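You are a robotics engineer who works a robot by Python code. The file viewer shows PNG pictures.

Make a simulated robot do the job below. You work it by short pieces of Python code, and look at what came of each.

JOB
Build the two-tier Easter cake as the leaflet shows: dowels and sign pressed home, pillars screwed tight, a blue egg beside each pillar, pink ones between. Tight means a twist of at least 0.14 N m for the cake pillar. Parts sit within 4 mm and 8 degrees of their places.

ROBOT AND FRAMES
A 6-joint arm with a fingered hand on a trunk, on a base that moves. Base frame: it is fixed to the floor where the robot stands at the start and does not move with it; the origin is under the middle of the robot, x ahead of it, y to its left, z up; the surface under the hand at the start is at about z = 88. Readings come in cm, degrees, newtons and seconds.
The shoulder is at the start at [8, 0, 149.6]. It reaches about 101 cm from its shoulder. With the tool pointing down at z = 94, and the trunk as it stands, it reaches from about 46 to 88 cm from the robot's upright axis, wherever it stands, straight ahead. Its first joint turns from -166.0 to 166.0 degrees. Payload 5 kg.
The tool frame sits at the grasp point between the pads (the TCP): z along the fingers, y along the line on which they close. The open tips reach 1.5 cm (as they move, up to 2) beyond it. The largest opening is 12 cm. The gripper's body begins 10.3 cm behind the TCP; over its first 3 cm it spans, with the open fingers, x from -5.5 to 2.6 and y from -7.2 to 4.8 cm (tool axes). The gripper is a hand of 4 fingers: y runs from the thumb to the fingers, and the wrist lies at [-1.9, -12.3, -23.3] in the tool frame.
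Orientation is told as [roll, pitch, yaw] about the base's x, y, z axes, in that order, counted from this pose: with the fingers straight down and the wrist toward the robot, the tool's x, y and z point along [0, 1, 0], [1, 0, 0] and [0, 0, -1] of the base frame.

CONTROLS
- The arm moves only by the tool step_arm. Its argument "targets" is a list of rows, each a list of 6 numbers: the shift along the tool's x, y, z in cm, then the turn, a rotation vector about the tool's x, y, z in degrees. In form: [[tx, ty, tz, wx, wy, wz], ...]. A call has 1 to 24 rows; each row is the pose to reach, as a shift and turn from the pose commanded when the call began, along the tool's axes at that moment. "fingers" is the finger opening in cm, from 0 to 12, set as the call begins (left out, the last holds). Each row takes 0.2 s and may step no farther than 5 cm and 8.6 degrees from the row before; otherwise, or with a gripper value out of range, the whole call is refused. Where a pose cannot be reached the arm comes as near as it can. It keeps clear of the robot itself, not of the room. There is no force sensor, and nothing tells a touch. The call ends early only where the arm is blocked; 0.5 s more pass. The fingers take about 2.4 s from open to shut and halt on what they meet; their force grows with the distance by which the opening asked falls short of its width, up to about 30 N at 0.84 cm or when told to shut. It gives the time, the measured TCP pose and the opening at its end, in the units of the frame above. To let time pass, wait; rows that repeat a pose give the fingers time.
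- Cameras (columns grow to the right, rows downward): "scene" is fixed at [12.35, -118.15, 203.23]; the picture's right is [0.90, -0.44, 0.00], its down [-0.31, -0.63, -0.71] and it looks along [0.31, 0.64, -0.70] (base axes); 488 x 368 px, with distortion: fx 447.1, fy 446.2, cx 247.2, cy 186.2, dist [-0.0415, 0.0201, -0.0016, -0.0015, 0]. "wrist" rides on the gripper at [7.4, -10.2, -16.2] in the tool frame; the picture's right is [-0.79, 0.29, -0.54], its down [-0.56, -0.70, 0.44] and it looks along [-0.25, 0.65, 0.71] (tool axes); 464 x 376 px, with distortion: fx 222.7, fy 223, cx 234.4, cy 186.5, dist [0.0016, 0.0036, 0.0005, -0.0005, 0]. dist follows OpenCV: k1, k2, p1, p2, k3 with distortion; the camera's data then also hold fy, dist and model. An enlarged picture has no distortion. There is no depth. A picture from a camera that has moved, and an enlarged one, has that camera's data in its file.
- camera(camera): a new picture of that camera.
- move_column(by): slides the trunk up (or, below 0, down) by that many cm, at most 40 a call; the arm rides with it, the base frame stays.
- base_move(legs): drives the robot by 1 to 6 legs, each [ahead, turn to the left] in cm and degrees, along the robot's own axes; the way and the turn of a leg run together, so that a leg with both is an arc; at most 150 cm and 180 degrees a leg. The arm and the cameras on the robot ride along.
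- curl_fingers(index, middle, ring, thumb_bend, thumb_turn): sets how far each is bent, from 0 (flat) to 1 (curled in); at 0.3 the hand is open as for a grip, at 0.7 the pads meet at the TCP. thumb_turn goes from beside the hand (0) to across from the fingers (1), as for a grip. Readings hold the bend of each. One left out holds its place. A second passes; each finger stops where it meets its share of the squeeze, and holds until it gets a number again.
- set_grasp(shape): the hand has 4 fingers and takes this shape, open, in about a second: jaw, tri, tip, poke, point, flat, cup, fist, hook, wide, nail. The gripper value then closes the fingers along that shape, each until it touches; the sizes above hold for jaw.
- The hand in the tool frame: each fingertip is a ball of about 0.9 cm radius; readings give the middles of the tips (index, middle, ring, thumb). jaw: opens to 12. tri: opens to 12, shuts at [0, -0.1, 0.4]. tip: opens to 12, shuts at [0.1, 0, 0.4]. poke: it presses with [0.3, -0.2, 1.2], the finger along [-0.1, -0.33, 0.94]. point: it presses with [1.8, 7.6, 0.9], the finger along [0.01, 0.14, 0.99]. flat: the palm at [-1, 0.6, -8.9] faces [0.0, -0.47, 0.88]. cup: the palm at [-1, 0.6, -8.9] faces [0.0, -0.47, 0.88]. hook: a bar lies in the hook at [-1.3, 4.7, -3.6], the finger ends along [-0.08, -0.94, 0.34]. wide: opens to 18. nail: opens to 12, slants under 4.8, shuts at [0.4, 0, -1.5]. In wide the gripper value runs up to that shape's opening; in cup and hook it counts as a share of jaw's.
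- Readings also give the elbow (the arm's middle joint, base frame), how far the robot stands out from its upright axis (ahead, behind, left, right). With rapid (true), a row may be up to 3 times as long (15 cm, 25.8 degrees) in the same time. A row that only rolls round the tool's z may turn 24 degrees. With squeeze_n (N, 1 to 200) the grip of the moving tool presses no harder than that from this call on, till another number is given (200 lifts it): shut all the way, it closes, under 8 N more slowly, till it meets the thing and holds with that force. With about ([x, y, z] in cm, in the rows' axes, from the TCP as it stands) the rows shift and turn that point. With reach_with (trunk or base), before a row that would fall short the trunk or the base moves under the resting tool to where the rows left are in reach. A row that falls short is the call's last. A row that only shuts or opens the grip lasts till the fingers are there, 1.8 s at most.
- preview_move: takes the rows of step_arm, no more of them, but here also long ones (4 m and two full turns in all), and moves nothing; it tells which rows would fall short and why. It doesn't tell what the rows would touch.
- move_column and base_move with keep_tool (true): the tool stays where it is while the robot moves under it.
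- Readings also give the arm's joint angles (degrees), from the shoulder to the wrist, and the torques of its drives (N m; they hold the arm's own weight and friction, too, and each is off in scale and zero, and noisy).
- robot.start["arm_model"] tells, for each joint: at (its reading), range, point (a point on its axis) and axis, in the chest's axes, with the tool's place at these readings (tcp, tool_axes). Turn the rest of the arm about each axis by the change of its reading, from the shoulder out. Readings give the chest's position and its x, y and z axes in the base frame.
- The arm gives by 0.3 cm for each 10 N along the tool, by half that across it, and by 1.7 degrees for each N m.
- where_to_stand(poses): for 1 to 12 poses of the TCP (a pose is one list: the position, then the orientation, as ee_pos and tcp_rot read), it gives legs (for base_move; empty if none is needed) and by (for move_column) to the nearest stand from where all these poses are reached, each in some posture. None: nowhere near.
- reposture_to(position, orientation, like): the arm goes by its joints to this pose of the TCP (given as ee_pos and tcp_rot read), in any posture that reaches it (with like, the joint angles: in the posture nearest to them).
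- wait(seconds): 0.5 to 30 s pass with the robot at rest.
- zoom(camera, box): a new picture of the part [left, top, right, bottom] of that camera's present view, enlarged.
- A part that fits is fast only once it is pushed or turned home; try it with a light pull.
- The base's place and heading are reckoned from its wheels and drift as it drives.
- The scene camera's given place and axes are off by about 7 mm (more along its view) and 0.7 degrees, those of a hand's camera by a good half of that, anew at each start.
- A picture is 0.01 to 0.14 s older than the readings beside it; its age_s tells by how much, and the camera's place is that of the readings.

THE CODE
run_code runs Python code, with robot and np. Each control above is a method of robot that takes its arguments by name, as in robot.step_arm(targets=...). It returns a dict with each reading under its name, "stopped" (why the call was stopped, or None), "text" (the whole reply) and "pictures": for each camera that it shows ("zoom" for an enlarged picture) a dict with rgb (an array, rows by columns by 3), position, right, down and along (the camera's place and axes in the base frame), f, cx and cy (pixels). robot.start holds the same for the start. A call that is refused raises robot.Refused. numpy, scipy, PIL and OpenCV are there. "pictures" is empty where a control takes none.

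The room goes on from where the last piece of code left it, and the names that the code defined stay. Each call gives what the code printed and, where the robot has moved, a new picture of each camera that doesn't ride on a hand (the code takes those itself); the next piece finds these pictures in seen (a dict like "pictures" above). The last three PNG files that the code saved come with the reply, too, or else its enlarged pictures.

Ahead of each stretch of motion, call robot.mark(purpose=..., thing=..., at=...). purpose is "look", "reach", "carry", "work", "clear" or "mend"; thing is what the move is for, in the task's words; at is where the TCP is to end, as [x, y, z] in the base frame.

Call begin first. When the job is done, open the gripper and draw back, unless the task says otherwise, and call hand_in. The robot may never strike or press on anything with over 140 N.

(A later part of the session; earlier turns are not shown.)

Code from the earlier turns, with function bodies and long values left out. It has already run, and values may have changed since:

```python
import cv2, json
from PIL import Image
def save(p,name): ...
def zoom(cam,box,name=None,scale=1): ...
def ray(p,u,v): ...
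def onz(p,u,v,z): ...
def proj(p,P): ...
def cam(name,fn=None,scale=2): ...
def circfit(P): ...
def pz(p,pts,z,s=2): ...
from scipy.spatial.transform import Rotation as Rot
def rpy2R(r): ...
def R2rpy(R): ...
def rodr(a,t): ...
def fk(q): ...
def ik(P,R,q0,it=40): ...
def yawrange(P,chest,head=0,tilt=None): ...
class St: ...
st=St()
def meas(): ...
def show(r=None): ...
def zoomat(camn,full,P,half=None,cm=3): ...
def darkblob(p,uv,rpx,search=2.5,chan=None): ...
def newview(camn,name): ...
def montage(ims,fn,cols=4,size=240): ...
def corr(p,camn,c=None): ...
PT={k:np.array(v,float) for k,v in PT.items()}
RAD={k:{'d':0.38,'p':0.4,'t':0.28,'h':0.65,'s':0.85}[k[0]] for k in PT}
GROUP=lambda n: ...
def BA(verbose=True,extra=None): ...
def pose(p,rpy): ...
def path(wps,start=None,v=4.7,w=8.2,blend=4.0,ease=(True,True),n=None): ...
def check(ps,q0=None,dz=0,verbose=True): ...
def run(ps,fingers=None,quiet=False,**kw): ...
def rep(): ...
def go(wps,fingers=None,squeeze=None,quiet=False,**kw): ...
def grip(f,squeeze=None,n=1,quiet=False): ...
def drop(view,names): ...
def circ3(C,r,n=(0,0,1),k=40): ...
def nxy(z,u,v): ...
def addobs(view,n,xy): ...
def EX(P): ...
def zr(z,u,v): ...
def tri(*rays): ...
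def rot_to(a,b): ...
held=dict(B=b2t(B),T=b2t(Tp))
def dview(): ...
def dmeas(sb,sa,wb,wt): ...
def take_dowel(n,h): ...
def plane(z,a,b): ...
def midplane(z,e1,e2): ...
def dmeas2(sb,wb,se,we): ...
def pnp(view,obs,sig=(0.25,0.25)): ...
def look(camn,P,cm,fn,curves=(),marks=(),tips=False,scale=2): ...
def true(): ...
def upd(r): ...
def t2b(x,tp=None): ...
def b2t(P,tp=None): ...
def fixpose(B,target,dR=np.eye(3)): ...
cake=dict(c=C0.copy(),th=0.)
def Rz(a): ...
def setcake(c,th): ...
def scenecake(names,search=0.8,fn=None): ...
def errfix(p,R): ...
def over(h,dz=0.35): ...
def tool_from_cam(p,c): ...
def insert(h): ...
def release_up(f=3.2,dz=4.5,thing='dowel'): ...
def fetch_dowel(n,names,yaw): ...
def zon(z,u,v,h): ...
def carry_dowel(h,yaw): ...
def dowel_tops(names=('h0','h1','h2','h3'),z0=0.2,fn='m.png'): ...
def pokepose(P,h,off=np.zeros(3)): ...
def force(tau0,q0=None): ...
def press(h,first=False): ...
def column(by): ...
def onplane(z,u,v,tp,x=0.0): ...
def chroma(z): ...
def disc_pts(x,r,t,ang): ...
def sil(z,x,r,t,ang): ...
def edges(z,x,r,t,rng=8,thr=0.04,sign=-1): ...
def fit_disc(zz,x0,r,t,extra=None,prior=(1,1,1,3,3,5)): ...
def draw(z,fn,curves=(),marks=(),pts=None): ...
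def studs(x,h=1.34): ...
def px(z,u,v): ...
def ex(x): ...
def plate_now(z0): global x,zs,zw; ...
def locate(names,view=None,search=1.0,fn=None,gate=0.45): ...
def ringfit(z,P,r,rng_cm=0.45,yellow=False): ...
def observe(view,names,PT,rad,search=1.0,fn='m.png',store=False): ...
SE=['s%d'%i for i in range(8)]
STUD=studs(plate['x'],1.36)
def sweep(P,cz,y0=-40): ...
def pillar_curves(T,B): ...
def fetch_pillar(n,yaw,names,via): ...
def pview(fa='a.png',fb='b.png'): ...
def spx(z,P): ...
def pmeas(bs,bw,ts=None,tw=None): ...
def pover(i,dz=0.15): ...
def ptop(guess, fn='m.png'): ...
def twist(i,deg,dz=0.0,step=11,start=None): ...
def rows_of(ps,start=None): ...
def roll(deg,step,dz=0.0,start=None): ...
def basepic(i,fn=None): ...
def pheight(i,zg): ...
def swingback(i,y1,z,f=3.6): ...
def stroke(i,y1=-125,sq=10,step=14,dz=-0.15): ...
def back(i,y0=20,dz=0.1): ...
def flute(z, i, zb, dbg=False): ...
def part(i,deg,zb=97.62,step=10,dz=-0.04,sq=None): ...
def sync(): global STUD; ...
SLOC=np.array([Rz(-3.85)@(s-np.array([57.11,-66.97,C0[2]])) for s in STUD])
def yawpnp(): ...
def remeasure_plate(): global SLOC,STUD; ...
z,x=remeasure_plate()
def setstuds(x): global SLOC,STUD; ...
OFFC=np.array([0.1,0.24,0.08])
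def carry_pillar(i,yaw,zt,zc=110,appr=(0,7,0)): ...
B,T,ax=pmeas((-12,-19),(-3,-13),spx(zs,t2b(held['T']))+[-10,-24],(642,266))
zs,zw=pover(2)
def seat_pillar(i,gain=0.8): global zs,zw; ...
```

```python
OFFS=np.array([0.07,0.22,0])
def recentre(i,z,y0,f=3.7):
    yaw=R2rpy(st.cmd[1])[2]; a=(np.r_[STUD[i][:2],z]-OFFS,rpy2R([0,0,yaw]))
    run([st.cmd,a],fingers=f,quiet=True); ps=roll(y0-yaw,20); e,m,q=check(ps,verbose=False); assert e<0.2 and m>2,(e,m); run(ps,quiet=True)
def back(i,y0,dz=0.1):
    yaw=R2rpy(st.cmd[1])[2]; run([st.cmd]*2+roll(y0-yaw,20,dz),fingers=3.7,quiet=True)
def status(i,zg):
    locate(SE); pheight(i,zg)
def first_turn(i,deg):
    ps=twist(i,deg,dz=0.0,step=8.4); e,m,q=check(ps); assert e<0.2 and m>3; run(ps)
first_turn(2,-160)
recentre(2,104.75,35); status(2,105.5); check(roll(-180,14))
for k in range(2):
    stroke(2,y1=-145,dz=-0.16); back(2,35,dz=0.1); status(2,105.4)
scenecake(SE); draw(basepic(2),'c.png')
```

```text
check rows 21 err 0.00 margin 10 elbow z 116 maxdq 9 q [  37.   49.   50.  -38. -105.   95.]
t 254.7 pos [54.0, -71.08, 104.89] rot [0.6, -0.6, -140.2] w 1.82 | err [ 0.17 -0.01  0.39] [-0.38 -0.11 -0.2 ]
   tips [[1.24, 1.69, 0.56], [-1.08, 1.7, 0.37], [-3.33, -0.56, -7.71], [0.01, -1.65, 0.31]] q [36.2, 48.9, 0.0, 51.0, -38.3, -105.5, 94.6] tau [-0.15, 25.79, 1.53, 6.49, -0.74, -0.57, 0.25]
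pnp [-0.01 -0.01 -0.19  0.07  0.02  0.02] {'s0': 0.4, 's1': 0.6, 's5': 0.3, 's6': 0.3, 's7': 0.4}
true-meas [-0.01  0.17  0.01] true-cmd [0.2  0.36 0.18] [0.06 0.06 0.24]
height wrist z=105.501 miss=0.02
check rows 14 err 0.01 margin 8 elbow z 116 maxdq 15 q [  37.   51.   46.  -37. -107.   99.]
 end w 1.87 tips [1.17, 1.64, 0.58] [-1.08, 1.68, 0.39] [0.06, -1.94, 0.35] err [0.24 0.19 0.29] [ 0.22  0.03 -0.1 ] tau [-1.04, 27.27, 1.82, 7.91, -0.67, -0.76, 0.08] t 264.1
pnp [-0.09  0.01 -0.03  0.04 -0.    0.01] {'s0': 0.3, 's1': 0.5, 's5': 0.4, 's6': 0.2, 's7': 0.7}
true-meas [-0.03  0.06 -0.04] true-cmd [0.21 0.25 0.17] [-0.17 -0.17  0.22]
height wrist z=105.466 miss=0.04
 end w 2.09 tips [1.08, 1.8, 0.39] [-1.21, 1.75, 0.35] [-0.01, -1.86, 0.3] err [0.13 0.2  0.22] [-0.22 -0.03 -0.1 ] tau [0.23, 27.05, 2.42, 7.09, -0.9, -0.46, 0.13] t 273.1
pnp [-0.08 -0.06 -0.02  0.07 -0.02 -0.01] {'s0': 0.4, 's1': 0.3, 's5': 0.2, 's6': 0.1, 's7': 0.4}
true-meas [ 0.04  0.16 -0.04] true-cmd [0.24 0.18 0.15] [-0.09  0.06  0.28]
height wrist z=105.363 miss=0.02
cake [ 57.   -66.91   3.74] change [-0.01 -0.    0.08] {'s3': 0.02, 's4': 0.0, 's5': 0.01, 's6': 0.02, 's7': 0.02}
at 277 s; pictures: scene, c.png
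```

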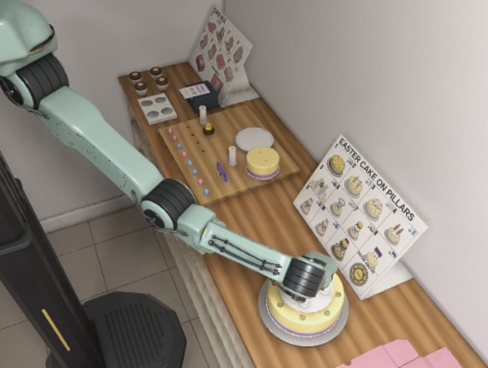

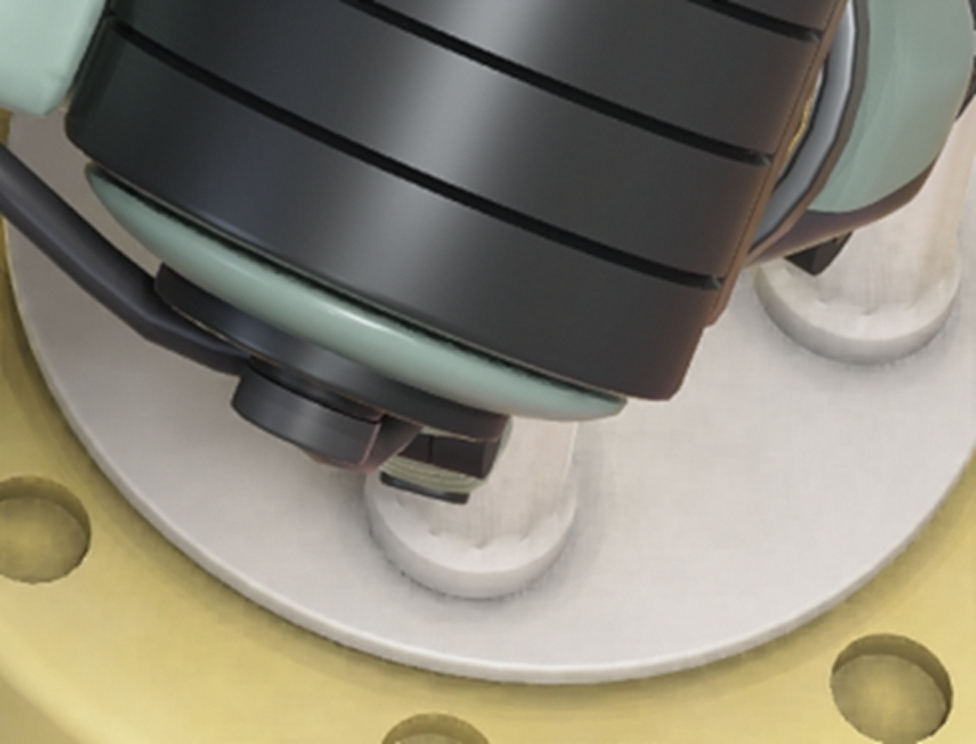

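```python
for k in range(2):
    stroke(2,y1=-145,dz=-0.16); back(2,35,dz=0.1); status(2,105.3)
stroke(2,y1=-105,dz=-0.14); scenecake(SE); sync(); recentre(2,104.4,10); status(2,105.2)
b=basepic(2); print(flute(b,2,97.62)); draw(b,'c.png')
```

```text
end w 1.69 tips [1.12, 1.72, 0.54] [-1.1, 1.67, 0.42] [-0.03, -1.89, 0.32] err [0.15 0.07 0.25] [-0.16 -0.11  0.1 ] tau [1.18, 26.84, 1.97, 6.13, -0.94, -0.4, 0.05] t 282.1
pnp [-0.02 -0.12  0.09  0.13  0.   -0.02] {'s0': 0.3, 's1': 0.3, 's5': 0.4, 's6': 0.1, 's7': 0.6}
true-meas [-0.    0.19  0.  ] true-cmd [0.1  0.27 0.16] [-0.06  0.04  0.4 ]
height wrist z=105.315 miss=0.03
 end w 1.85 tips [1.1, 1.79, 0.43] [-1.18, 1.7, 0.33] [0.01, -1.81, 0.3] err [0.03 0.12 0.1 ] [-0.3  -0.09  0.  ] tau [-0.13, 26.41, 1.62, 6.66, -0.66, -0.74, 0.16] t 291.2
pnp [ 0.   -0.06  0.05  0.2  -0.01 -0.12] {'s0': 0.5, 's1': 0.5, 's5': 0.5, 's6': 0.3, 's7': 0.9}
true-meas [-0.03  0.3   0.09] true-cmd [0.09 0.22 0.14] [ 0.06 -0.04  0.24]
height wrist z=105.251 miss=0.01
 end w 1.9 tips [1.09, 1.69, 0.39] [-1.16, 1.65, 0.35] [-0.02, -1.87, 0.27] err [0.2  0.12 0.19] [-0.37 -0.21  0.1 ] tau [0.06, 25.72, 1.34, 7.93, -0.83, 0.56, 0.14] t 299.6
cake [ 57.01 -66.9    3.64] change [ 0.01  0.   -0.1 ] {'s0': 0.02, 's3': 0.02, 's4': 0.0, 's5': 0.01, 's6': 0.01, 's7': 0.01}
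pnp [-0.02  0.01 -0.02  0.03  0.04  0.05] {'s0': 0.3, 's1': 0.4, 's2': 0.4, 's5': 0.3, 's6': 0.2, 's7': 0.4}
true-meas [-0.04  0.03  0.07] true-cmd [0.05 0.18 0.26] [-0.16 -0.1   0.4 ]
height wrist z=105.243 miss=0.03
(np.float64(26.5), np.float64(0.65))
at 303 s; pictures: scene, c.png
```

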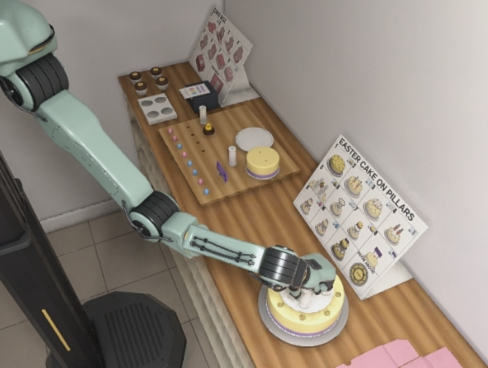

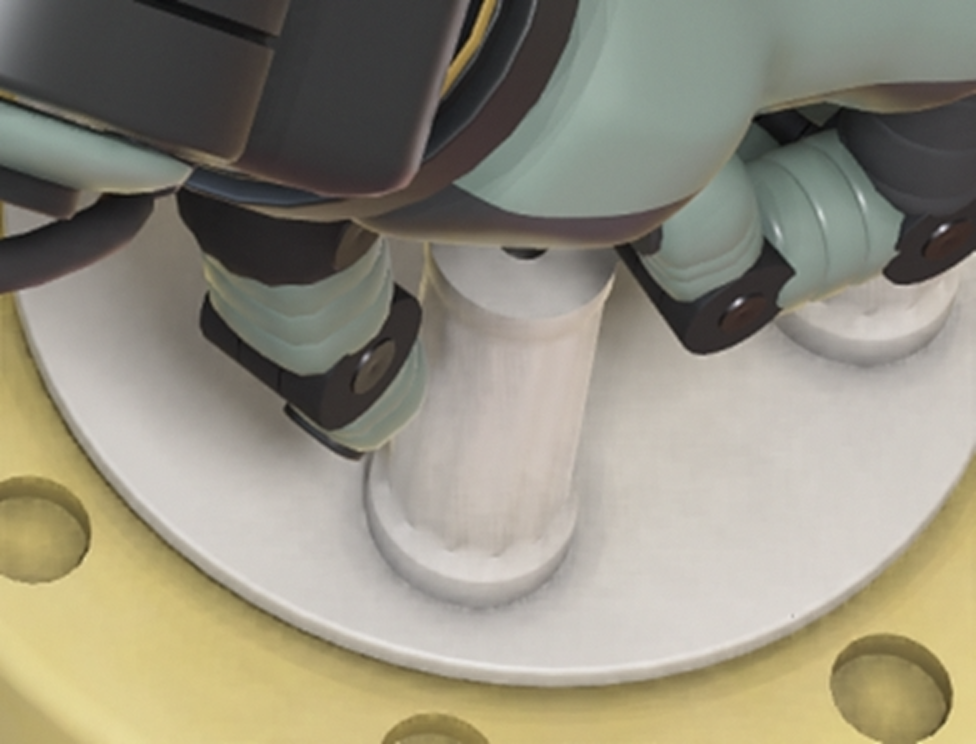

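```python
def crop(b): return cv2.resize(b['rgb'][215:325,165:305],(280,220),interpolation=cv2.INTER_CUBIC)
def creep(i,nmax=6,sq=12):
    grip(1.0,squeeze=sq,quiet=True); b=basepic(i); ph=flute(b,i,97.6); print('start',ph); W=[crop(b)]; ph=ph[0]
    for k in range(nmax):
        b=part(i,-15,zb=97.6,step=8,dz=-0.025); W.append(crop(b)); p2=flute(b,i,97.6)[0]; d=(p2-ph+22)%30-22; ph=p2; print('  turned',round(d,1))
        if d>-6: break
    Image.fromarray(np.hstack(W)).save('c.png')
creep(2); print(yawpnp())
```

```text
start (np.float64(16.5), np.float64(0.59))
yaw -5 flute [6.2, 0.7] w 1.98 [1.03, 1.68, 0.4] [-1.24, 1.77, 0.43] [-0.1, -1.81, 0.32] err [0.14 0.09 0.22] [-0.02 -0.2   0.5 ] tau [0.12, 26.38, 2.35, 8.11, 1.1, 0.62, 0.18]
  turned -10.3
yaw -20 flute [10.8, 0.43] w 1.98 [1.03, 1.68, 0.4] [-1.06, 1.82, 0.44] [-0.08, -1.94, 0.3] err [-0.01  0.23  0.15] [-0.13 -0.06  0.1 ] tau [-0.66, 24.7, 1.63, 8.84, 0.6, 0.77, 0.15]
  turned 4.6
(array([0.04, 0.2 , 0.21]), array([-0.26, -0.27,  0.24]), ['s0', 's1', 's2', 's5', 's6', 's7'], [-0.66, 24.7, 1.63, 8.84, 0.6, 0.77, 0.15])
at 307 s; pictures: scene, c.png
```

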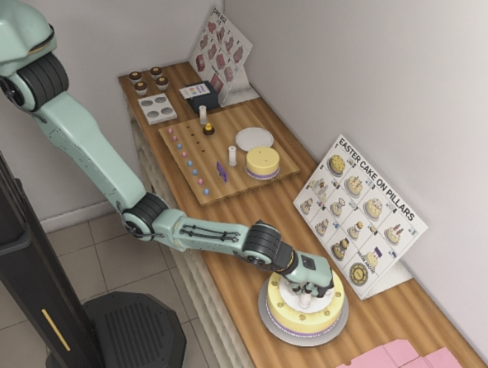

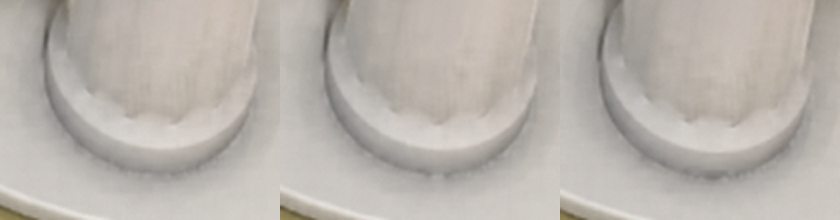

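```python
def unwrap(z,i,zb=97.6):
    C=np.r_[STUD[i][:2],0]; d=z['position']-C; a0=np.degrees(np.arctan2(d[1],d[0]))
    A=a0+np.arange(-60,60,1.0); L=z['rgb'].astype(np.float32).mean(2); rows=[]
    for h in np.arange(2.0,0.3,-0.03):
        P=np.stack([C[0]+1.24*np.cos(np.radians(A)),C[1]+1.24*np.sin(np.radians(A)),0*A+zb+h],1); u=proj(z,P).astype(np.float32)
        rows.append(cv2.remap(L,u[None,:,0].copy(),u[None,:,1].copy(),cv2.INTER_LINEAR)[0])
    return A,np.array(rows)
b=basepic(2); A,M=unwrap(b,2); H=M-cv2.GaussianBlur(M,(0,0),5)
A3,M3=unwrap(b,3); H3=M3-cv2.GaussianBlur(M3,(0,0),5)
Image.fromarray(np.clip(128+np.hstack([H,H3])*18,0,255).astype(np.uint8)).resize((1200,285),Image.BICUBIC).save('c.png')
w=np.hanning(120); c=(H*w*np.exp(-1j*np.radians(A)*12)).sum(1)/w.sum()
print([(round(float(h),2),round(float(abs(k)),1),round(float((-np.degrees(np.angle(k))/12)%30))) for h,k in zip(np.arange(2.0,0.3,-0.03),c)][::2])
```

```text
[(2.0, 0.5, 2), (1.94, 0.4, 30), (1.88, 0.3, 2), (1.82, 0.1, 6), (1.76, 0.5, 12), (1.7, 0.7, 11), (1.64, 0.5, 12), (1.58, 0.4, 14), (1.52, 0.4, 17), (1.46, 0.2, 14), (1.4, 0.2, 27), (1.34, 1.3, 0), (1.28, 2.1, 2), (1.22, 2.7, 2), (1.16, 3.1, 2), (1.1, 2.1, 2), (1.04, 0.5, 12), (0.98, 1.7, 16), (0.92, 1.4, 17), (0.86, 1.0, 15), (0.8, 0.7, 15), (0.74, 0.5, 16), (0.68, 0.4, 16), (0.62, 0.5, 15), (0.56, 0.3, 19), (0.5, 0.3, 20), (0.44, 0.2, 19), (0.38, 0.3, 8), (0.32, 0.4, 29)]
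at 307 s; pictures: c.png
```

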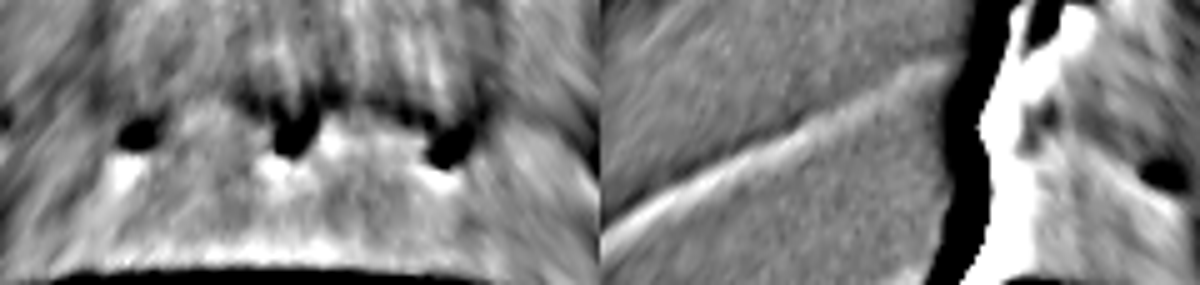

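```python
import datetime
print('now', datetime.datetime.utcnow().isoformat())
def flute(z,i,zb=97.6,dbg=False):
    A,M=unwrap(z,i,zb); H=M-cv2.GaussianBlur(M,(0,0),5); hs=np.arange(2.0,0.3,-0.03); w=np.hanning(len(A))
    C=(H*w*np.exp(-1j*np.radians(A)*12)).sum(1)/w.sum()
    c=C[(hs>1.09)&(hs<1.29)].mean()-C[(hs>0.89)&(hs<0.99)].mean()
    if dbg: print([(round(h,2),round((-np.degrees(np.angle(x))/12)%30,1),round(abs(x),1)) for h,x in zip(hs,C) if 0.7<h<1.5])
    return round((-np.degrees(np.angle(c))/12)%30,1),round(abs(c),2)
for k in range(3):
    b=basepic(2); print(flute(b,2,dbg=(k==0)))
print(st.last['fingertips'],st.last['gripper_width'])
z=look('scene',np.r_[cake['c'][:2],100],14,'a.png')
zw=look('wrist',np.r_[STUD[2][:2],102],7,'b.png',tips=True)
```

```text
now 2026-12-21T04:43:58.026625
[(np.float64(1.49), np.float64(17.0), np.float64(0.2)), (np.float64(1.46), np.float64(14.9), np.float64(0.1)), (np.float64(1.43), np.float64(17.1), np.float64(0.0)), (np.float64(1.4), np.float64(27.7), np.float64(0.3)), (np.float64(1.37), np.float64(29.5), np.float64(0.8)), (np.float64(1.34), np.float64(30.0), np.float64(1.4)), (np.float64(1.31), np.float64(0.8), np.float64(1.8)), (np.float64(1.28), np.float64(1.6), np.float64(2.1)), (np.float64(1.25), np.float64(2.2), np.float64(2.3)), (np.float64(1.22), np.float64(2.5), np.float64(2.6)), (np.float64(1.19), np.float64(2.5), np.float64(3.0)), (np.float64(1.16), np.float64(2.4), np.float64(3.1)), (np.float64(1.13), np.float64(2.0), np.float64(2.9)), (np.float64(1.1), np.float64(2.0), np.float64(2.2)), (np.float64(1.07), np.float64(3.1), np.float64(1.0)), (np.float64(1.04), np.float64(11.3), np.float64(0.5)), (np.float64(1.01), np.float64(14.4), np.float64(1.2)), (np.float64(0.98), np.float64(15.5), np.float64(1.7)), (np.float64(0.95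), np.float64(16.3), np.float64(1.7)), (np.float64(0.92), np.float64(16.6), np.float64(1.4)), (np.float64(0.89), np.float64(16.4), np.float64(1.2)), (np.float64(0.86), np.float64(15.8), np.float64(1.0)), (np.float64(0.83), np.float64(15.5), np.float64(0.9)), (np.float64(0.8), np.float64(15.7), np.float64(0.7)), (np.float64(0.77), np.float64(15.8), np.float64(0.6)), (np.float64(0.74), np.float64(15.8), np.float64(0.5)), (np.float64(0.71), np.float64(15.7), np.float64(0.5))]
(np.float64(1.8), np.float64(4.14))
(np.float64(1.8), np.float64(4.11))
(np.float64(1.7), np.float64(4.08))
[[1.03, 1.68, 0.4], [-1.06, 1.82, 0.44], [-3.33, -0.53, -7.81], [-0.08, -1.94, 0.3]] 1.98
at 307 s; pictures: a.png, b.png
```

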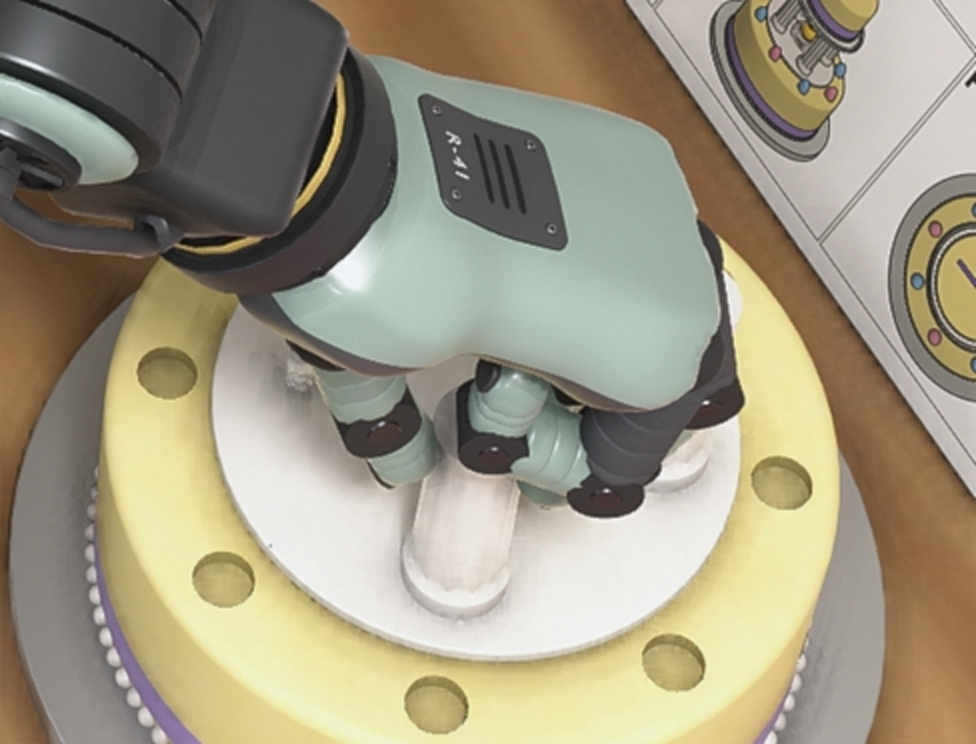

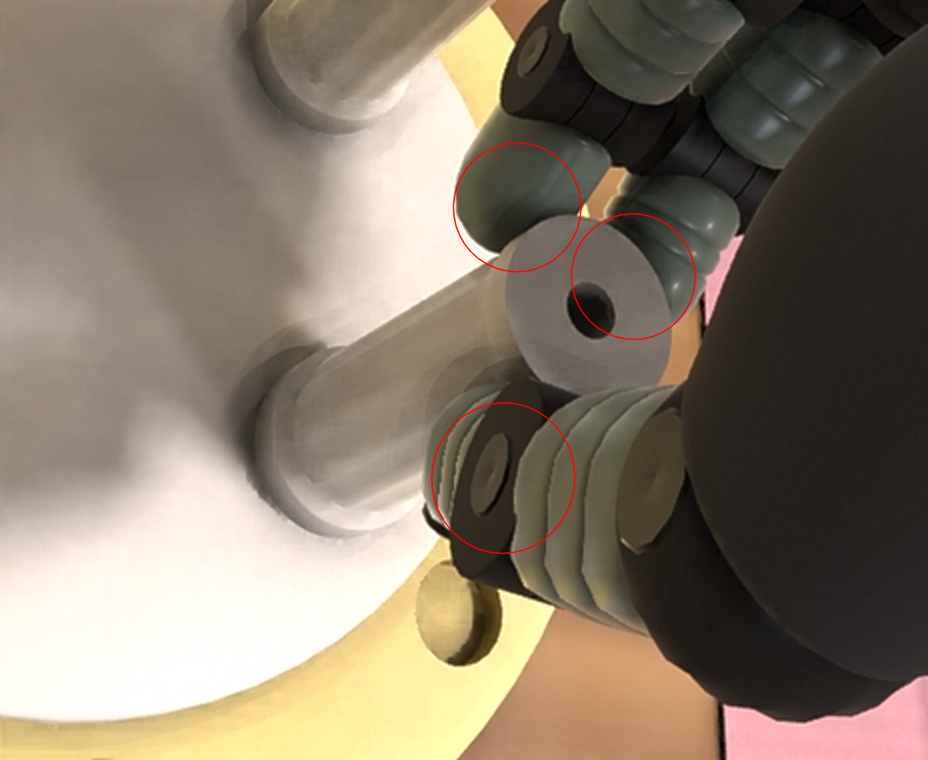

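```python
def creep(i,nmax=6,deg=-20,first=True):
    b=basepic(i); ph=flute(b,i,97.6); print('start',ph); W=[crop(b)]; ph=ph[0]
    for k in range(nmax):
        b=part(i,deg,zb=97.6,step=10,dz=-0.03); W.append(crop(b)); p2=flute(b,i,97.6)[0]; d=(p2-ph+25)%30-25; ph=p2; print('  turned',round(d,1))
        if d>deg*0.45: break
    Image.fromarray(np.hstack(W)).save('c.png')
robot.mark(purpose='work',thing='cake pillar',at=st.cmd[0].round(1).tolist())
creep(2,nmax=3)
```

```text
start (np.float64(1.7), np.float64(4.2))
yaw -40 flute [19.2, 3.68] w 1.94 [1.05, 1.62, 0.41] [-1.13, 1.93, 0.57] [-0.12, -1.76, 0.28] err [0.17 0.17 0.22] [ 0.04 -0.42  0.3 ] tau [-0.35, 22.95, 2.16, 8.08, 0.08, 0.96, 0.2]
  turned -12.5
yaw -60 flute [11.6, 3.84] w 1.96 [1.05, 1.62, 0.41] [-1.13, 1.77, 0.38] [-0.27, -1.89, 0.17] err [0.17 0.36 0.11] [-0.07 -0.27  0.5 ] tau [-0.64, 23.44, 2.25, 9.65, -0.43, 0.99, 0.33]
  turned -7.6
at 309 s; pictures: scene, c.png
```

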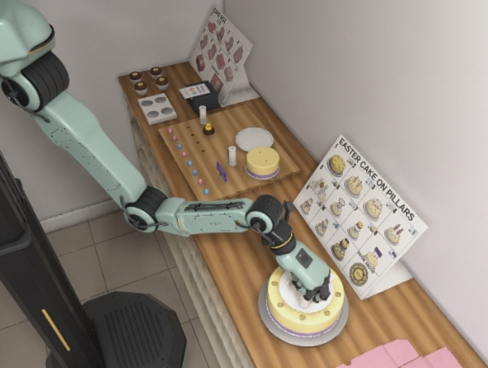

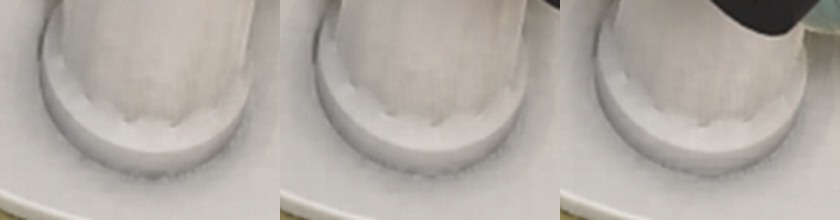

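```python
yaw=R2rpy(st.cmd[1])[2]; a=(np.r_[STUD[2][:2],104.4]-OFFS,rpy2R([0,0,yaw+12]))
print(st.cmd[0],a[0])
run([st.cmd,a],fingers=3.2,quiet=True)
grip(1.0,squeeze=26,n=1,quiet=True)
r=st.last; p,R=meas(); b0=basepic(2)
print(flute(b0,2),r['gripper_width'],r['fingertips'],'err',(p-st.cmd[0]).round(2),Rot.from_matrix(R@st.cmd[1].T).as_rotvec(degrees=True).round(2),'tau',r['joint torques'])
b1=part(2,-10,zb=97.6,step=6,dz=-0.02)
Image.fromarray(np.hstack([crop(b0),crop(b1)])).save('c.png')
```

```text
[ 53.8029868 -71.1857386 104.29     ] [ 53.8029868 -71.1857386 104.4      ]
(np.float64(17.6), np.float64(2.91)) 1.78 [[1.13, 1.49, 0.39], [-1.17, 1.73, 0.39], [-3.28, -0.84, -7.19], [-0.02, -1.85, 0.3]] err [0.25 0.09 0.11] [-0.07  0.07  0.1 ] tau [-0.67, 24.84, 2.87, 9.19, 0.29, 1.22, 0.08]
yaw -58 flute [10.7, 2.78] w 1.68 [1.17, 1.52, 0.36] [-1.16, 1.82, 0.49] [-0.22, -1.61, 0.27] err [0.12 0.24 0.09] [ 0.02 -0.22  0.4 ] tau [0.0, 23.09, 1.45, 10.19, -0.09, 1.29, 0.17]
at 313 s; pictures: scene, c.png
```

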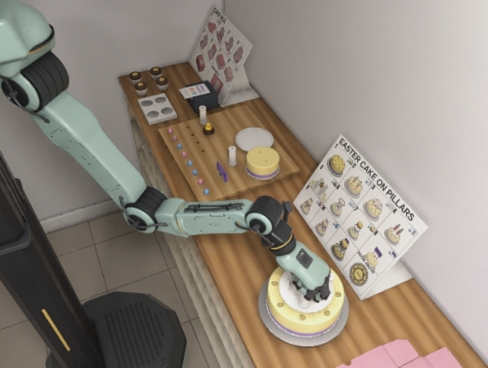

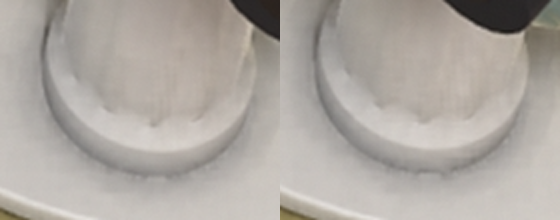

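```python
b2=part(2,-5,zb=97.6,step=6,dz=-0.01)
def basecentre(z,i):
    # lateral position of the base ring, from its dark lower rim
    C=np.r_[STUD[i][:2],0]; d=z['position']-C; a0=np.arctan2(d[1],d[0]); L=cv2.GaussianBlur(z['rgb'].astype(np.float32).mean(2),(0,0),1.0)
    gy,gx=np.gradient(L); best=[]
    A=a0+np.radians(np.arange(-85,86,3.0))
    for dx in np.arange(-0.3,0.31,0.02):
        for dy in np.arange(-0.3,0.31,0.02):
            f=lambda r:proj(z,np.stack([C[0]+dx+r*np.cos(A),C[1]+dy+r*np.sin(A),0*A+97.62],1)).astype(np.float32)
            u1,u2=f(1.44),f(1.62); s=lambda u:cv2.remap(L,u[None,:,0].copy(),u[None,:,1].copy(),cv2.INTER_LINEAR)[0]
            best.append(((s(u2)-s(u1)).mean(),dx,dy))
    return np.round(max(best),2)
for b in (b0,b1,b2): print(basecentre(b,2),flute(b,2))
Image.fromarray(np.hstack([crop(b0),crop(b1),crop(b2)])).save('c.png')
```

```text
yaw -63 flute [11.5, 3.99] w 1.58 [1.17, 1.52, 0.36] [-1.13, 1.73, 0.49] [-0.33, -1.67, 0.23] err [0.1  0.2  0.08] [ 0.   -0.22  0.6 ] tau [0.02, 25.06, 1.62, 9.17, -0.23, 1.2, 0.28]
[ 2.84e+01  1.00e-01 -2.00e-02] (np.float64(17.6), np.float64(2.91))
[28.63  0.04  0.06] (np.float64(10.7), np.float64(2.78))
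[29.09  0.    0.04] (np.float64(11.5), np.float64(3.99))
at 314 s; pictures: scene, c.png
```

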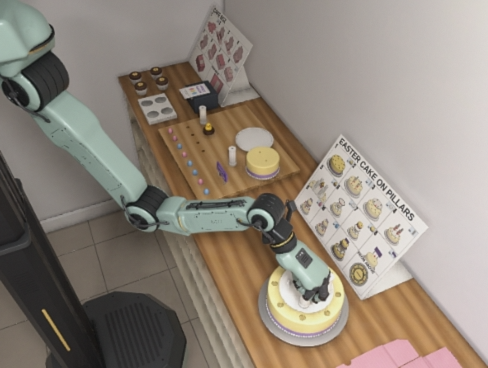

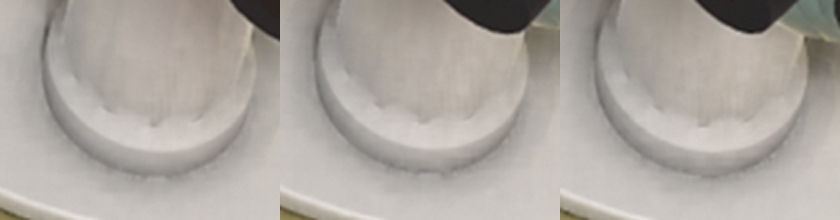

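```python
for k in PT: print(k,np.round(PT[k],2),RAD.get(k))
print(STUD, held)
z=look('scene',[63,5,92],26,'a.png')
```

```text
d1 [55.49 22.89 96.45] 0.38
d2 [55.54 17.39 96.45] 0.38
d3 [55.59 11.88 96.45] 0.38
d4 [55.64  6.38 96.45] 0.38
p1 [62.48 22.96 97.38] 0.4
t1 [71.9  -9.52 95.75] 0.28
t2 [ 71.92 -14.53  95.75] 0.28
p2 [58.03 -2.36 97.39] 0.4
p3 [62.9  -5.04 97.39] 0.4
p4 [ 61.3  -10.17  97.39] 0.4
h0 [ 60.1  -62.86  96.88] 0.65
h1 [ 52.96 -63.83  96.88] 0.65
h2 [ 53.93 -70.96  96.88] 0.65
h3 [ 61.07 -69.98  96.88] 0.65
s0 [ 55.82 -58.19  96.87] 0.85
s1 [ 62.34 -59.91  96.88] 0.85
s2 [ 65.71 -65.72  96.88] 0.85
s3 [ 64.   -72.22  96.87] 0.85
s4 [ 58.19 -75.6   96.87] 0.85
s5 [ 51.69 -73.89  96.87] 0.85
s6 [ 48.3  -68.09  96.88] 0.85
s7 [ 50.02 -61.6   96.88] 0.85
k_i2 [ 57.36   8.08 101.59] None
k_m2 [ 57.86   5.93 101.59] None
k_r2 [ 54.45   3.14 108.54] None
k_t2 [ 51.48   5.93 101.64] None
[[ 60.05786087 -62.87997193  98.95558882]
 [ 52.92254238 -63.83041419  98.94612177]
 [ 53.8729868  -70.9657386   98.94509643]
 [ 61.00830528 -70.01529634  98.95456348]] {'B': array([0.11343751, 0.07556174, 6.89149417]), 'T': array([ 0.13884627,  0.10003605, -0.73261747])}
at 314 s; pictures: a.png
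```

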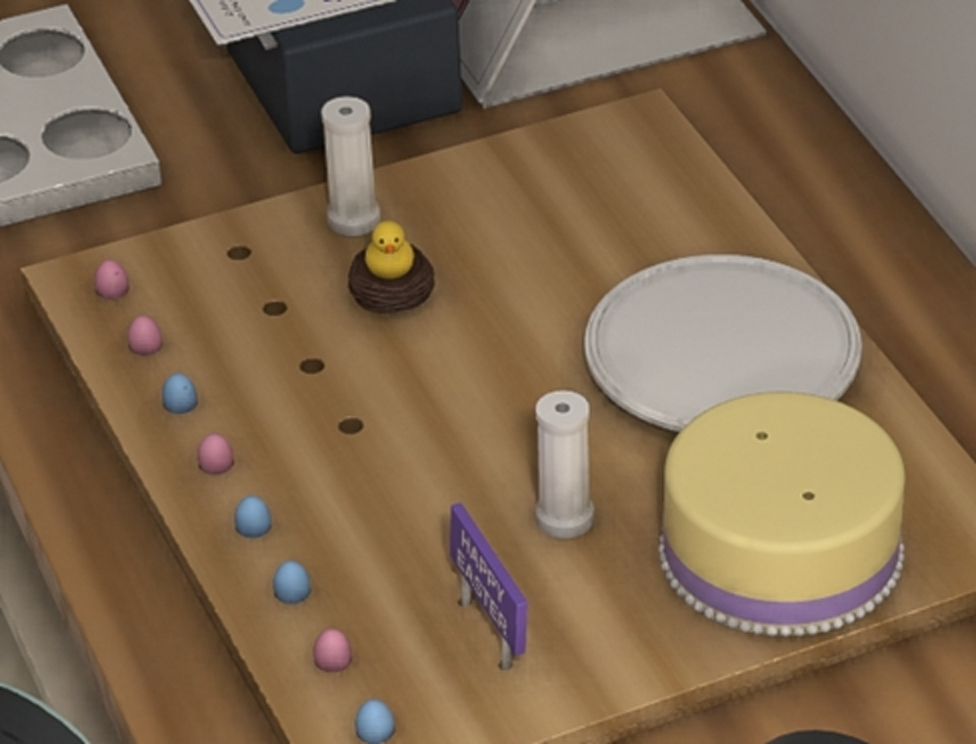

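```python
for k in range(1,5): PT['e%d'%k]=np.r_[PT['d%d'%k][:2],89.85]; RAD['e%d'%k]=0.62
p0,R_=st.cmd
robot.mark(purpose='clear',thing='cake pillar',at=(p0+[0,0,4.5]).round(1).tolist())
run([st.cmd]*3+path([(p0+[0,0,4.0],R_)],v=2.2,ease=(True,False)),fingers=4.2,quiet=True)
z=fetch_pillar('p3',0,['p3','t1','t2','e3','e4','e2'],[pose([55,-62,111.5],[0,0,-45])])
zs,x=remeasure_plate(); print(x.round(3))
```

```text
check rows 17 err 0.00 margin 17 elbow z 111 maxdq 6 q [-19.  12. 106. -11. -83.  16.]
t 321.6 pos [62.75, -4.98, 100.01] rot [0.0, 0.2, 0.1] w 4.43 | err [0.   0.24 0.02] [-0.   0.2  0.1]
   tips [[1.14, 3.02, 0.58], [-1.19, 3.06, 0.38], [-3.32, -0.77, -6.43], [0.01, -3.08, 0.3]] q [-18.8, 12.4, 0.0, 105.7, -10.8, -82.8, 16.0] tau [0.35, 16.96, 2.22, 9.46, -0.11, 1.04, 0.2]
pnp [-0.11  0.03  0.08  0.01 -0.05 -0.14] {'p3': 0.5, 'e4': 0.4}
true-meas [ 0.04  0.03 -0.18] true-cmd [ 0.04  0.28 -0.16] [-0.08  0.15  0.13]
check rows 2 err 0.00 margin 35 elbow z 110 maxdq 3 q [-19.  11. 103. -11. -78.  17.]
t 322.3 pos [62.63, -5.24, 97.02] rot [0.0, 0.2, 0.1] w 4.43 | err [-0.06  0.08  0.03] [-0.08  0.35  0.23]
   tips [[1.14, 3.02, 0.58], [-1.19, 3.06, 0.38], [-3.32, -0.77, -6.43], [0.01, -3.08, 0.3]] q [-18.7, 10.8, 0.0, 102.7, -10.8, -78.3, 16.7] tau [-0.09, 16.93, 2.14, 9.04, 0.02, 1.29, 0.34]
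pnp [-0.01  0.03  0.18  0.09 -0.11 -0.17] {'p3': 0.6, 't1': 6.4, 'e4': 0.1}
true-meas [ 0.03  0.1  -0.14] true-cmd [-0.03  0.18 -0.11] [-0.09  0.39  0.41]
pillar in tool [ 0.1   0.24 -0.51]
cake [ 57.01 -66.9    3.65] change [-0.    0.    0.02] {'s0': 0.02, 's1': 0.0, 's3': 0.02, 's4': 0.0, 's5': 0.01, 's6': 0.01, 's7': 0.01}
fit [ 5.696e+01 -6.695e+01  9.759e+01  2.000e-02 -1.100e-01  0.000e+00] sd [0.   0.   0.   0.04 0.07 5.  ] [112] med 0.53
[ 5.6957e+01 -6.6950e+01  9.7590e+01  2.0000e-02 -1.1100e-01  0.0000e+00]
at 322 s; pictures: scene, m.png, a.png
```

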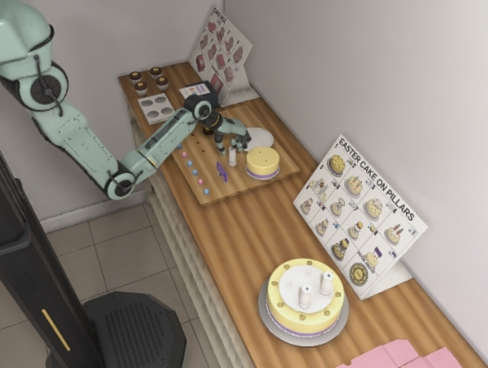

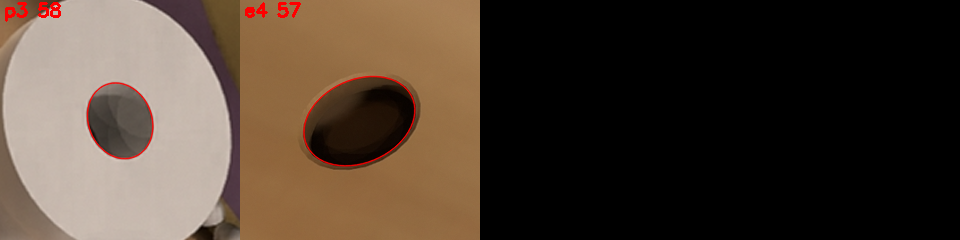

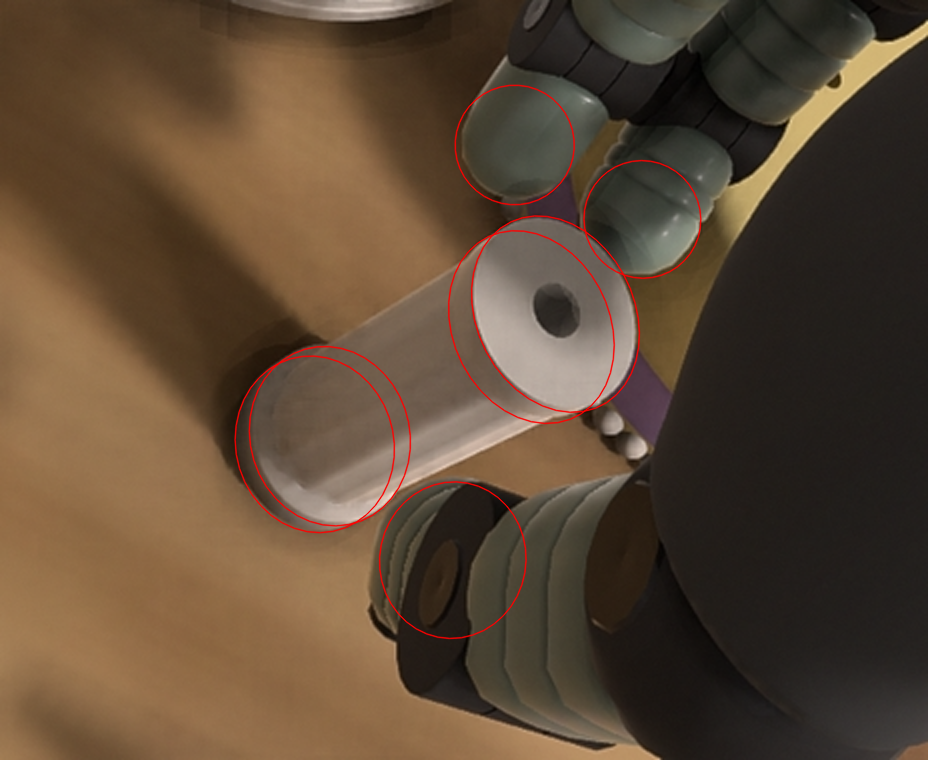

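```python
cs=[circ3(s,0.45,[0,0,1]) for s in STUD[:2]]+[circ3(np.r_[s[:2],97.6],0.5,[0,0,1]) for s in STUD[:2]]+[circ3(np.r_[s[:2],105.17],0.38,[0,0,1]) for s in STUD[2:]]+[circ3(np.r_[s[:2],97.6],1.5,[0,0,1]) for s in STUD[2:]]
z=look('scene',np.r_[cake['c'][:2],100.5],10.5,'a.png',curves=cs)
for i in (2,3):
    P=np.r_[STUD[i][:2],105.17]; zz=look('scene',P,1.6,None); o=ringfit(zz,P,0.38,rng_cm=0.45); oo,d=ray(zz,*o[0]); Q=oo+d*(105.17-oo[2])/d[2]; print(i,o[1],(Q-P).round(2))
z0=look('scene',STUD[0]-[0,0,.6],2.2,None,curves=cs[:4],scale=1); z1=look('scene',STUD[1]-[0,0,.6],2.2,None,curves=cs[:4],scale=1)
Image.fromarray(np.hstack([z0['im'],z1['im']])).save('b.png')
```

```text
2 60 [-0.02 -0.04  0.  ]
3 60 [-0.02 -0.03  0.  ]
at 322 s; pictures: a.png, b.png
```

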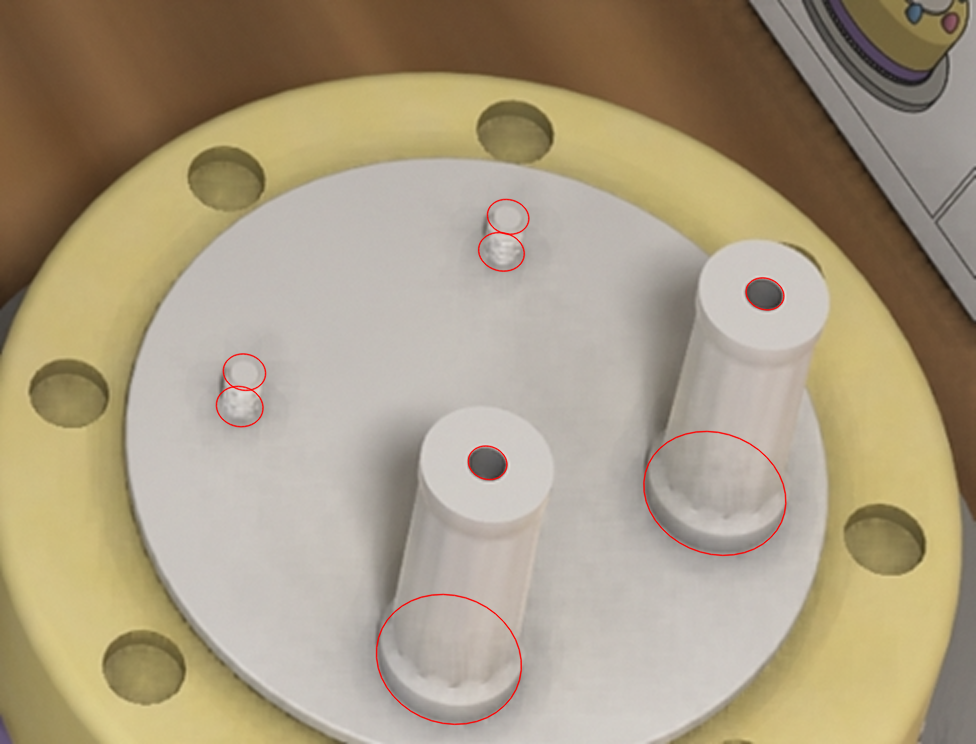

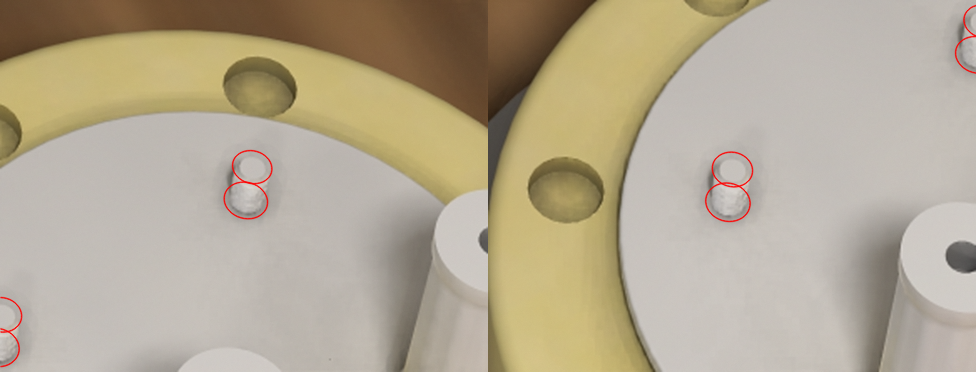

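```python
STUD[:,:2]+=[-0.02,-0.03]; SLOC=np.array([Rz(-cake['th'])@(s-cake['c']) for s in STUD])
grip(1.2,squeeze=10)
zt=-0.51
zs,zw=carry_pillar(0,20,zt,109.5,(0,7,0))
print(st.last['gripper_width'],spx(zs,t2b(held['B'])),spx(zs,t2b(held['T'])),spx(zw,t2b(held['B'])),spx(zw,t2b(held['T'])))
```

```text
t 323.6 pos [62.62, -5.24, 97.05] rot [0.0, 0.2, 0.1] w 2.13 | err [-0.07  0.08  0.06] [-0.08  0.35  0.23]
   tips [[1.05, 1.82, 0.44], [-1.12, 1.91, 0.45], [-3.29, -0.76, -7.11], [-0.01, -1.83, 0.26]] q [-18.7, 10.8, 0.0, 102.7, -10.9, -78.3, 16.7] tau [-0.51, 17.2, 2.12, 9.02, -0.19, 1.12, 0.19]
check rows 17 err 0.02 margin 13 elbow z 110 maxdq 9 q [ 49.  42.  69.  35. -95. -62.]
t 327.6 pos [59.97, -62.87, 106.65] rot [0.0, 0.1, 20.0] w 1.9 | err [0.13 0.23 0.13] [-0.03  0.09  0.  ]
   tips [[1.23, 1.66, 0.44], [-1.1, 1.74, 0.43], [-3.23, -0.59, -7.75], [0.0, -1.9, 0.33]] q [49.1, 41.5, 0.0, 69.0, 34.5, -94.9, -61.9] tau [-1.79, 26.98, 1.91, 8.48, 1.24, 0.46, 0.25]
pnp [-0.04  0.05 -0.03  0.02 -0.07 -0.07] {'s0': 0.4, 's1': 0.3, 's7': 0.5}
true-meas [-0.04  0.    0.09] true-cmd [0.09 0.23 0.22] [ 0.05 -0.02 -0.04]
1.9 [475.54100611 464.01567989] [543.87826428  95.9532207 ] [319.54040658 460.56609652] [642.54362132 286.7094864 ]
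at 328 s; pictures: scene, b.png, a.png
```

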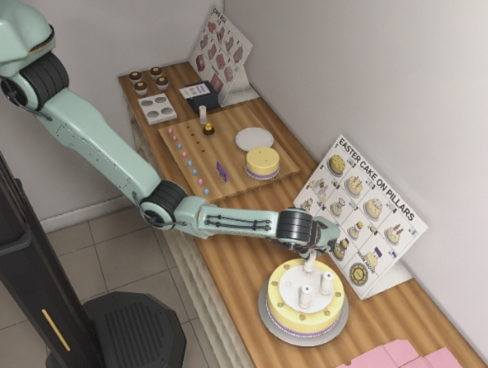

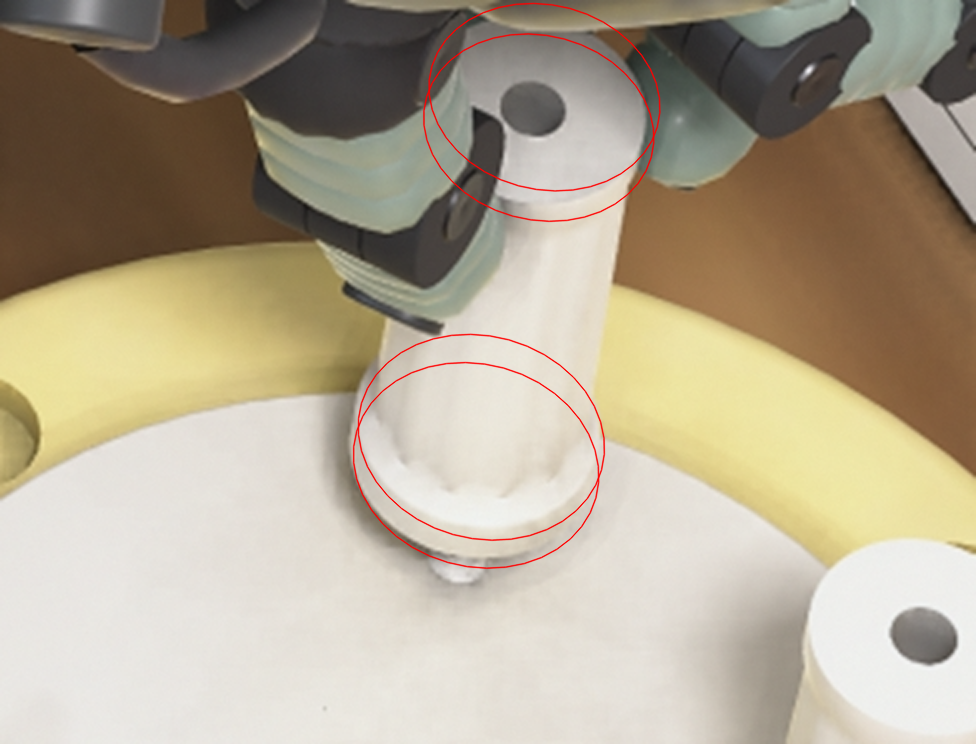

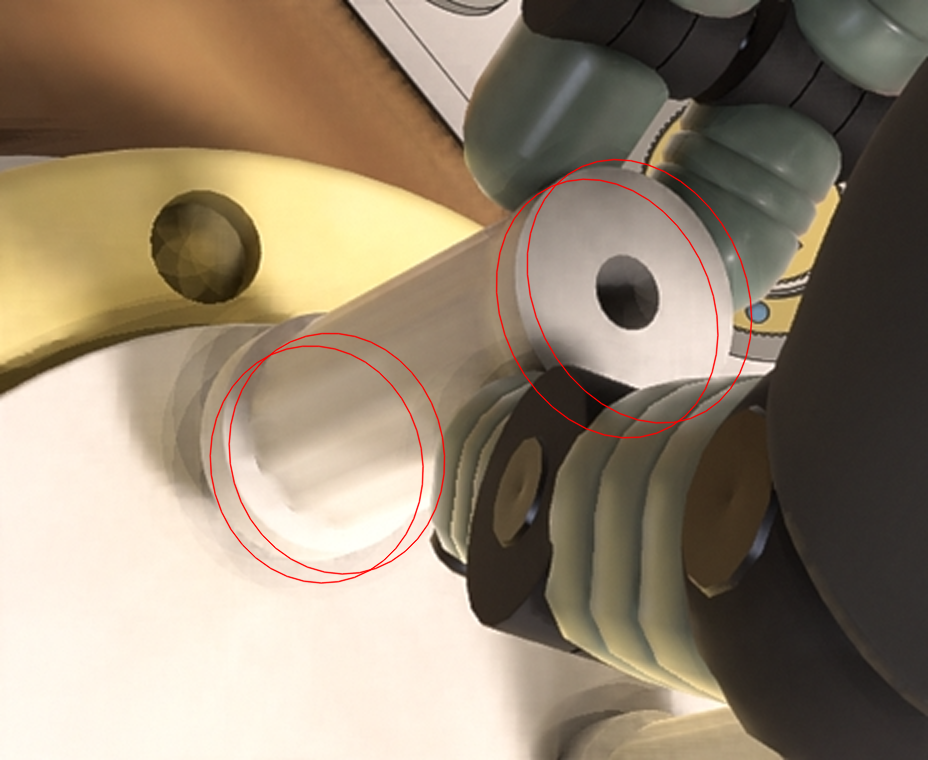

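```python
B,T,ax=pmeas(np.array([-5,-8]),np.array([-8,-13]),(532,108),(627,292))
print(B-STUD[0])
def pcheck():
    out=[]
    for z in (zs,zw):
        im=cv2.resize(z['rgb'],None,fx=4,fy=4,interpolation=cv2.INTER_CUBIC); u=((proj(z,t2b(held['B']))[0]+.5)*4).astype(int)
        sub=im[max(0,u[1]-330):u[1]+330,max(0,u[0]-330):u[0]+330].astype(np.float32); lo,hi=np.percentile(sub,20),np.percentile(sub,99.5)
        im=np.clip((im.astype(np.float32)-lo)/(hi-lo)*255,0,255).astype(np.uint8)
        for c in pillar_curves(t2b(held['T']),t2b(held['B'])):
            for q in ((proj(z,c)+.5)*4-.5)[::2]: cv2.circle(im,(int(round(q[0])),int(round(q[1]))),1,(255,0,0),-1)
        im=cv2.copyMakeBorder(im,330,330,330,330,cv2.BORDER_CONSTANT); out.append(im[u[1]:u[1]+660,u[0]:u[0]+660])
    Image.fromarray(np.hstack(out)).save('c.png')
pcheck()
```

```text
B [ 60.1  -62.73  99.61] [0.015, 0.015] [0.07 0.2  7.13] T [ 0.02  0.01 -0.33] [0.034, 0.034] len 7.46 axis [ 0.022  0.016 -1.   ]
[0.05922034 0.17816424 0.65414002]
at 328 s; pictures: c.png
```

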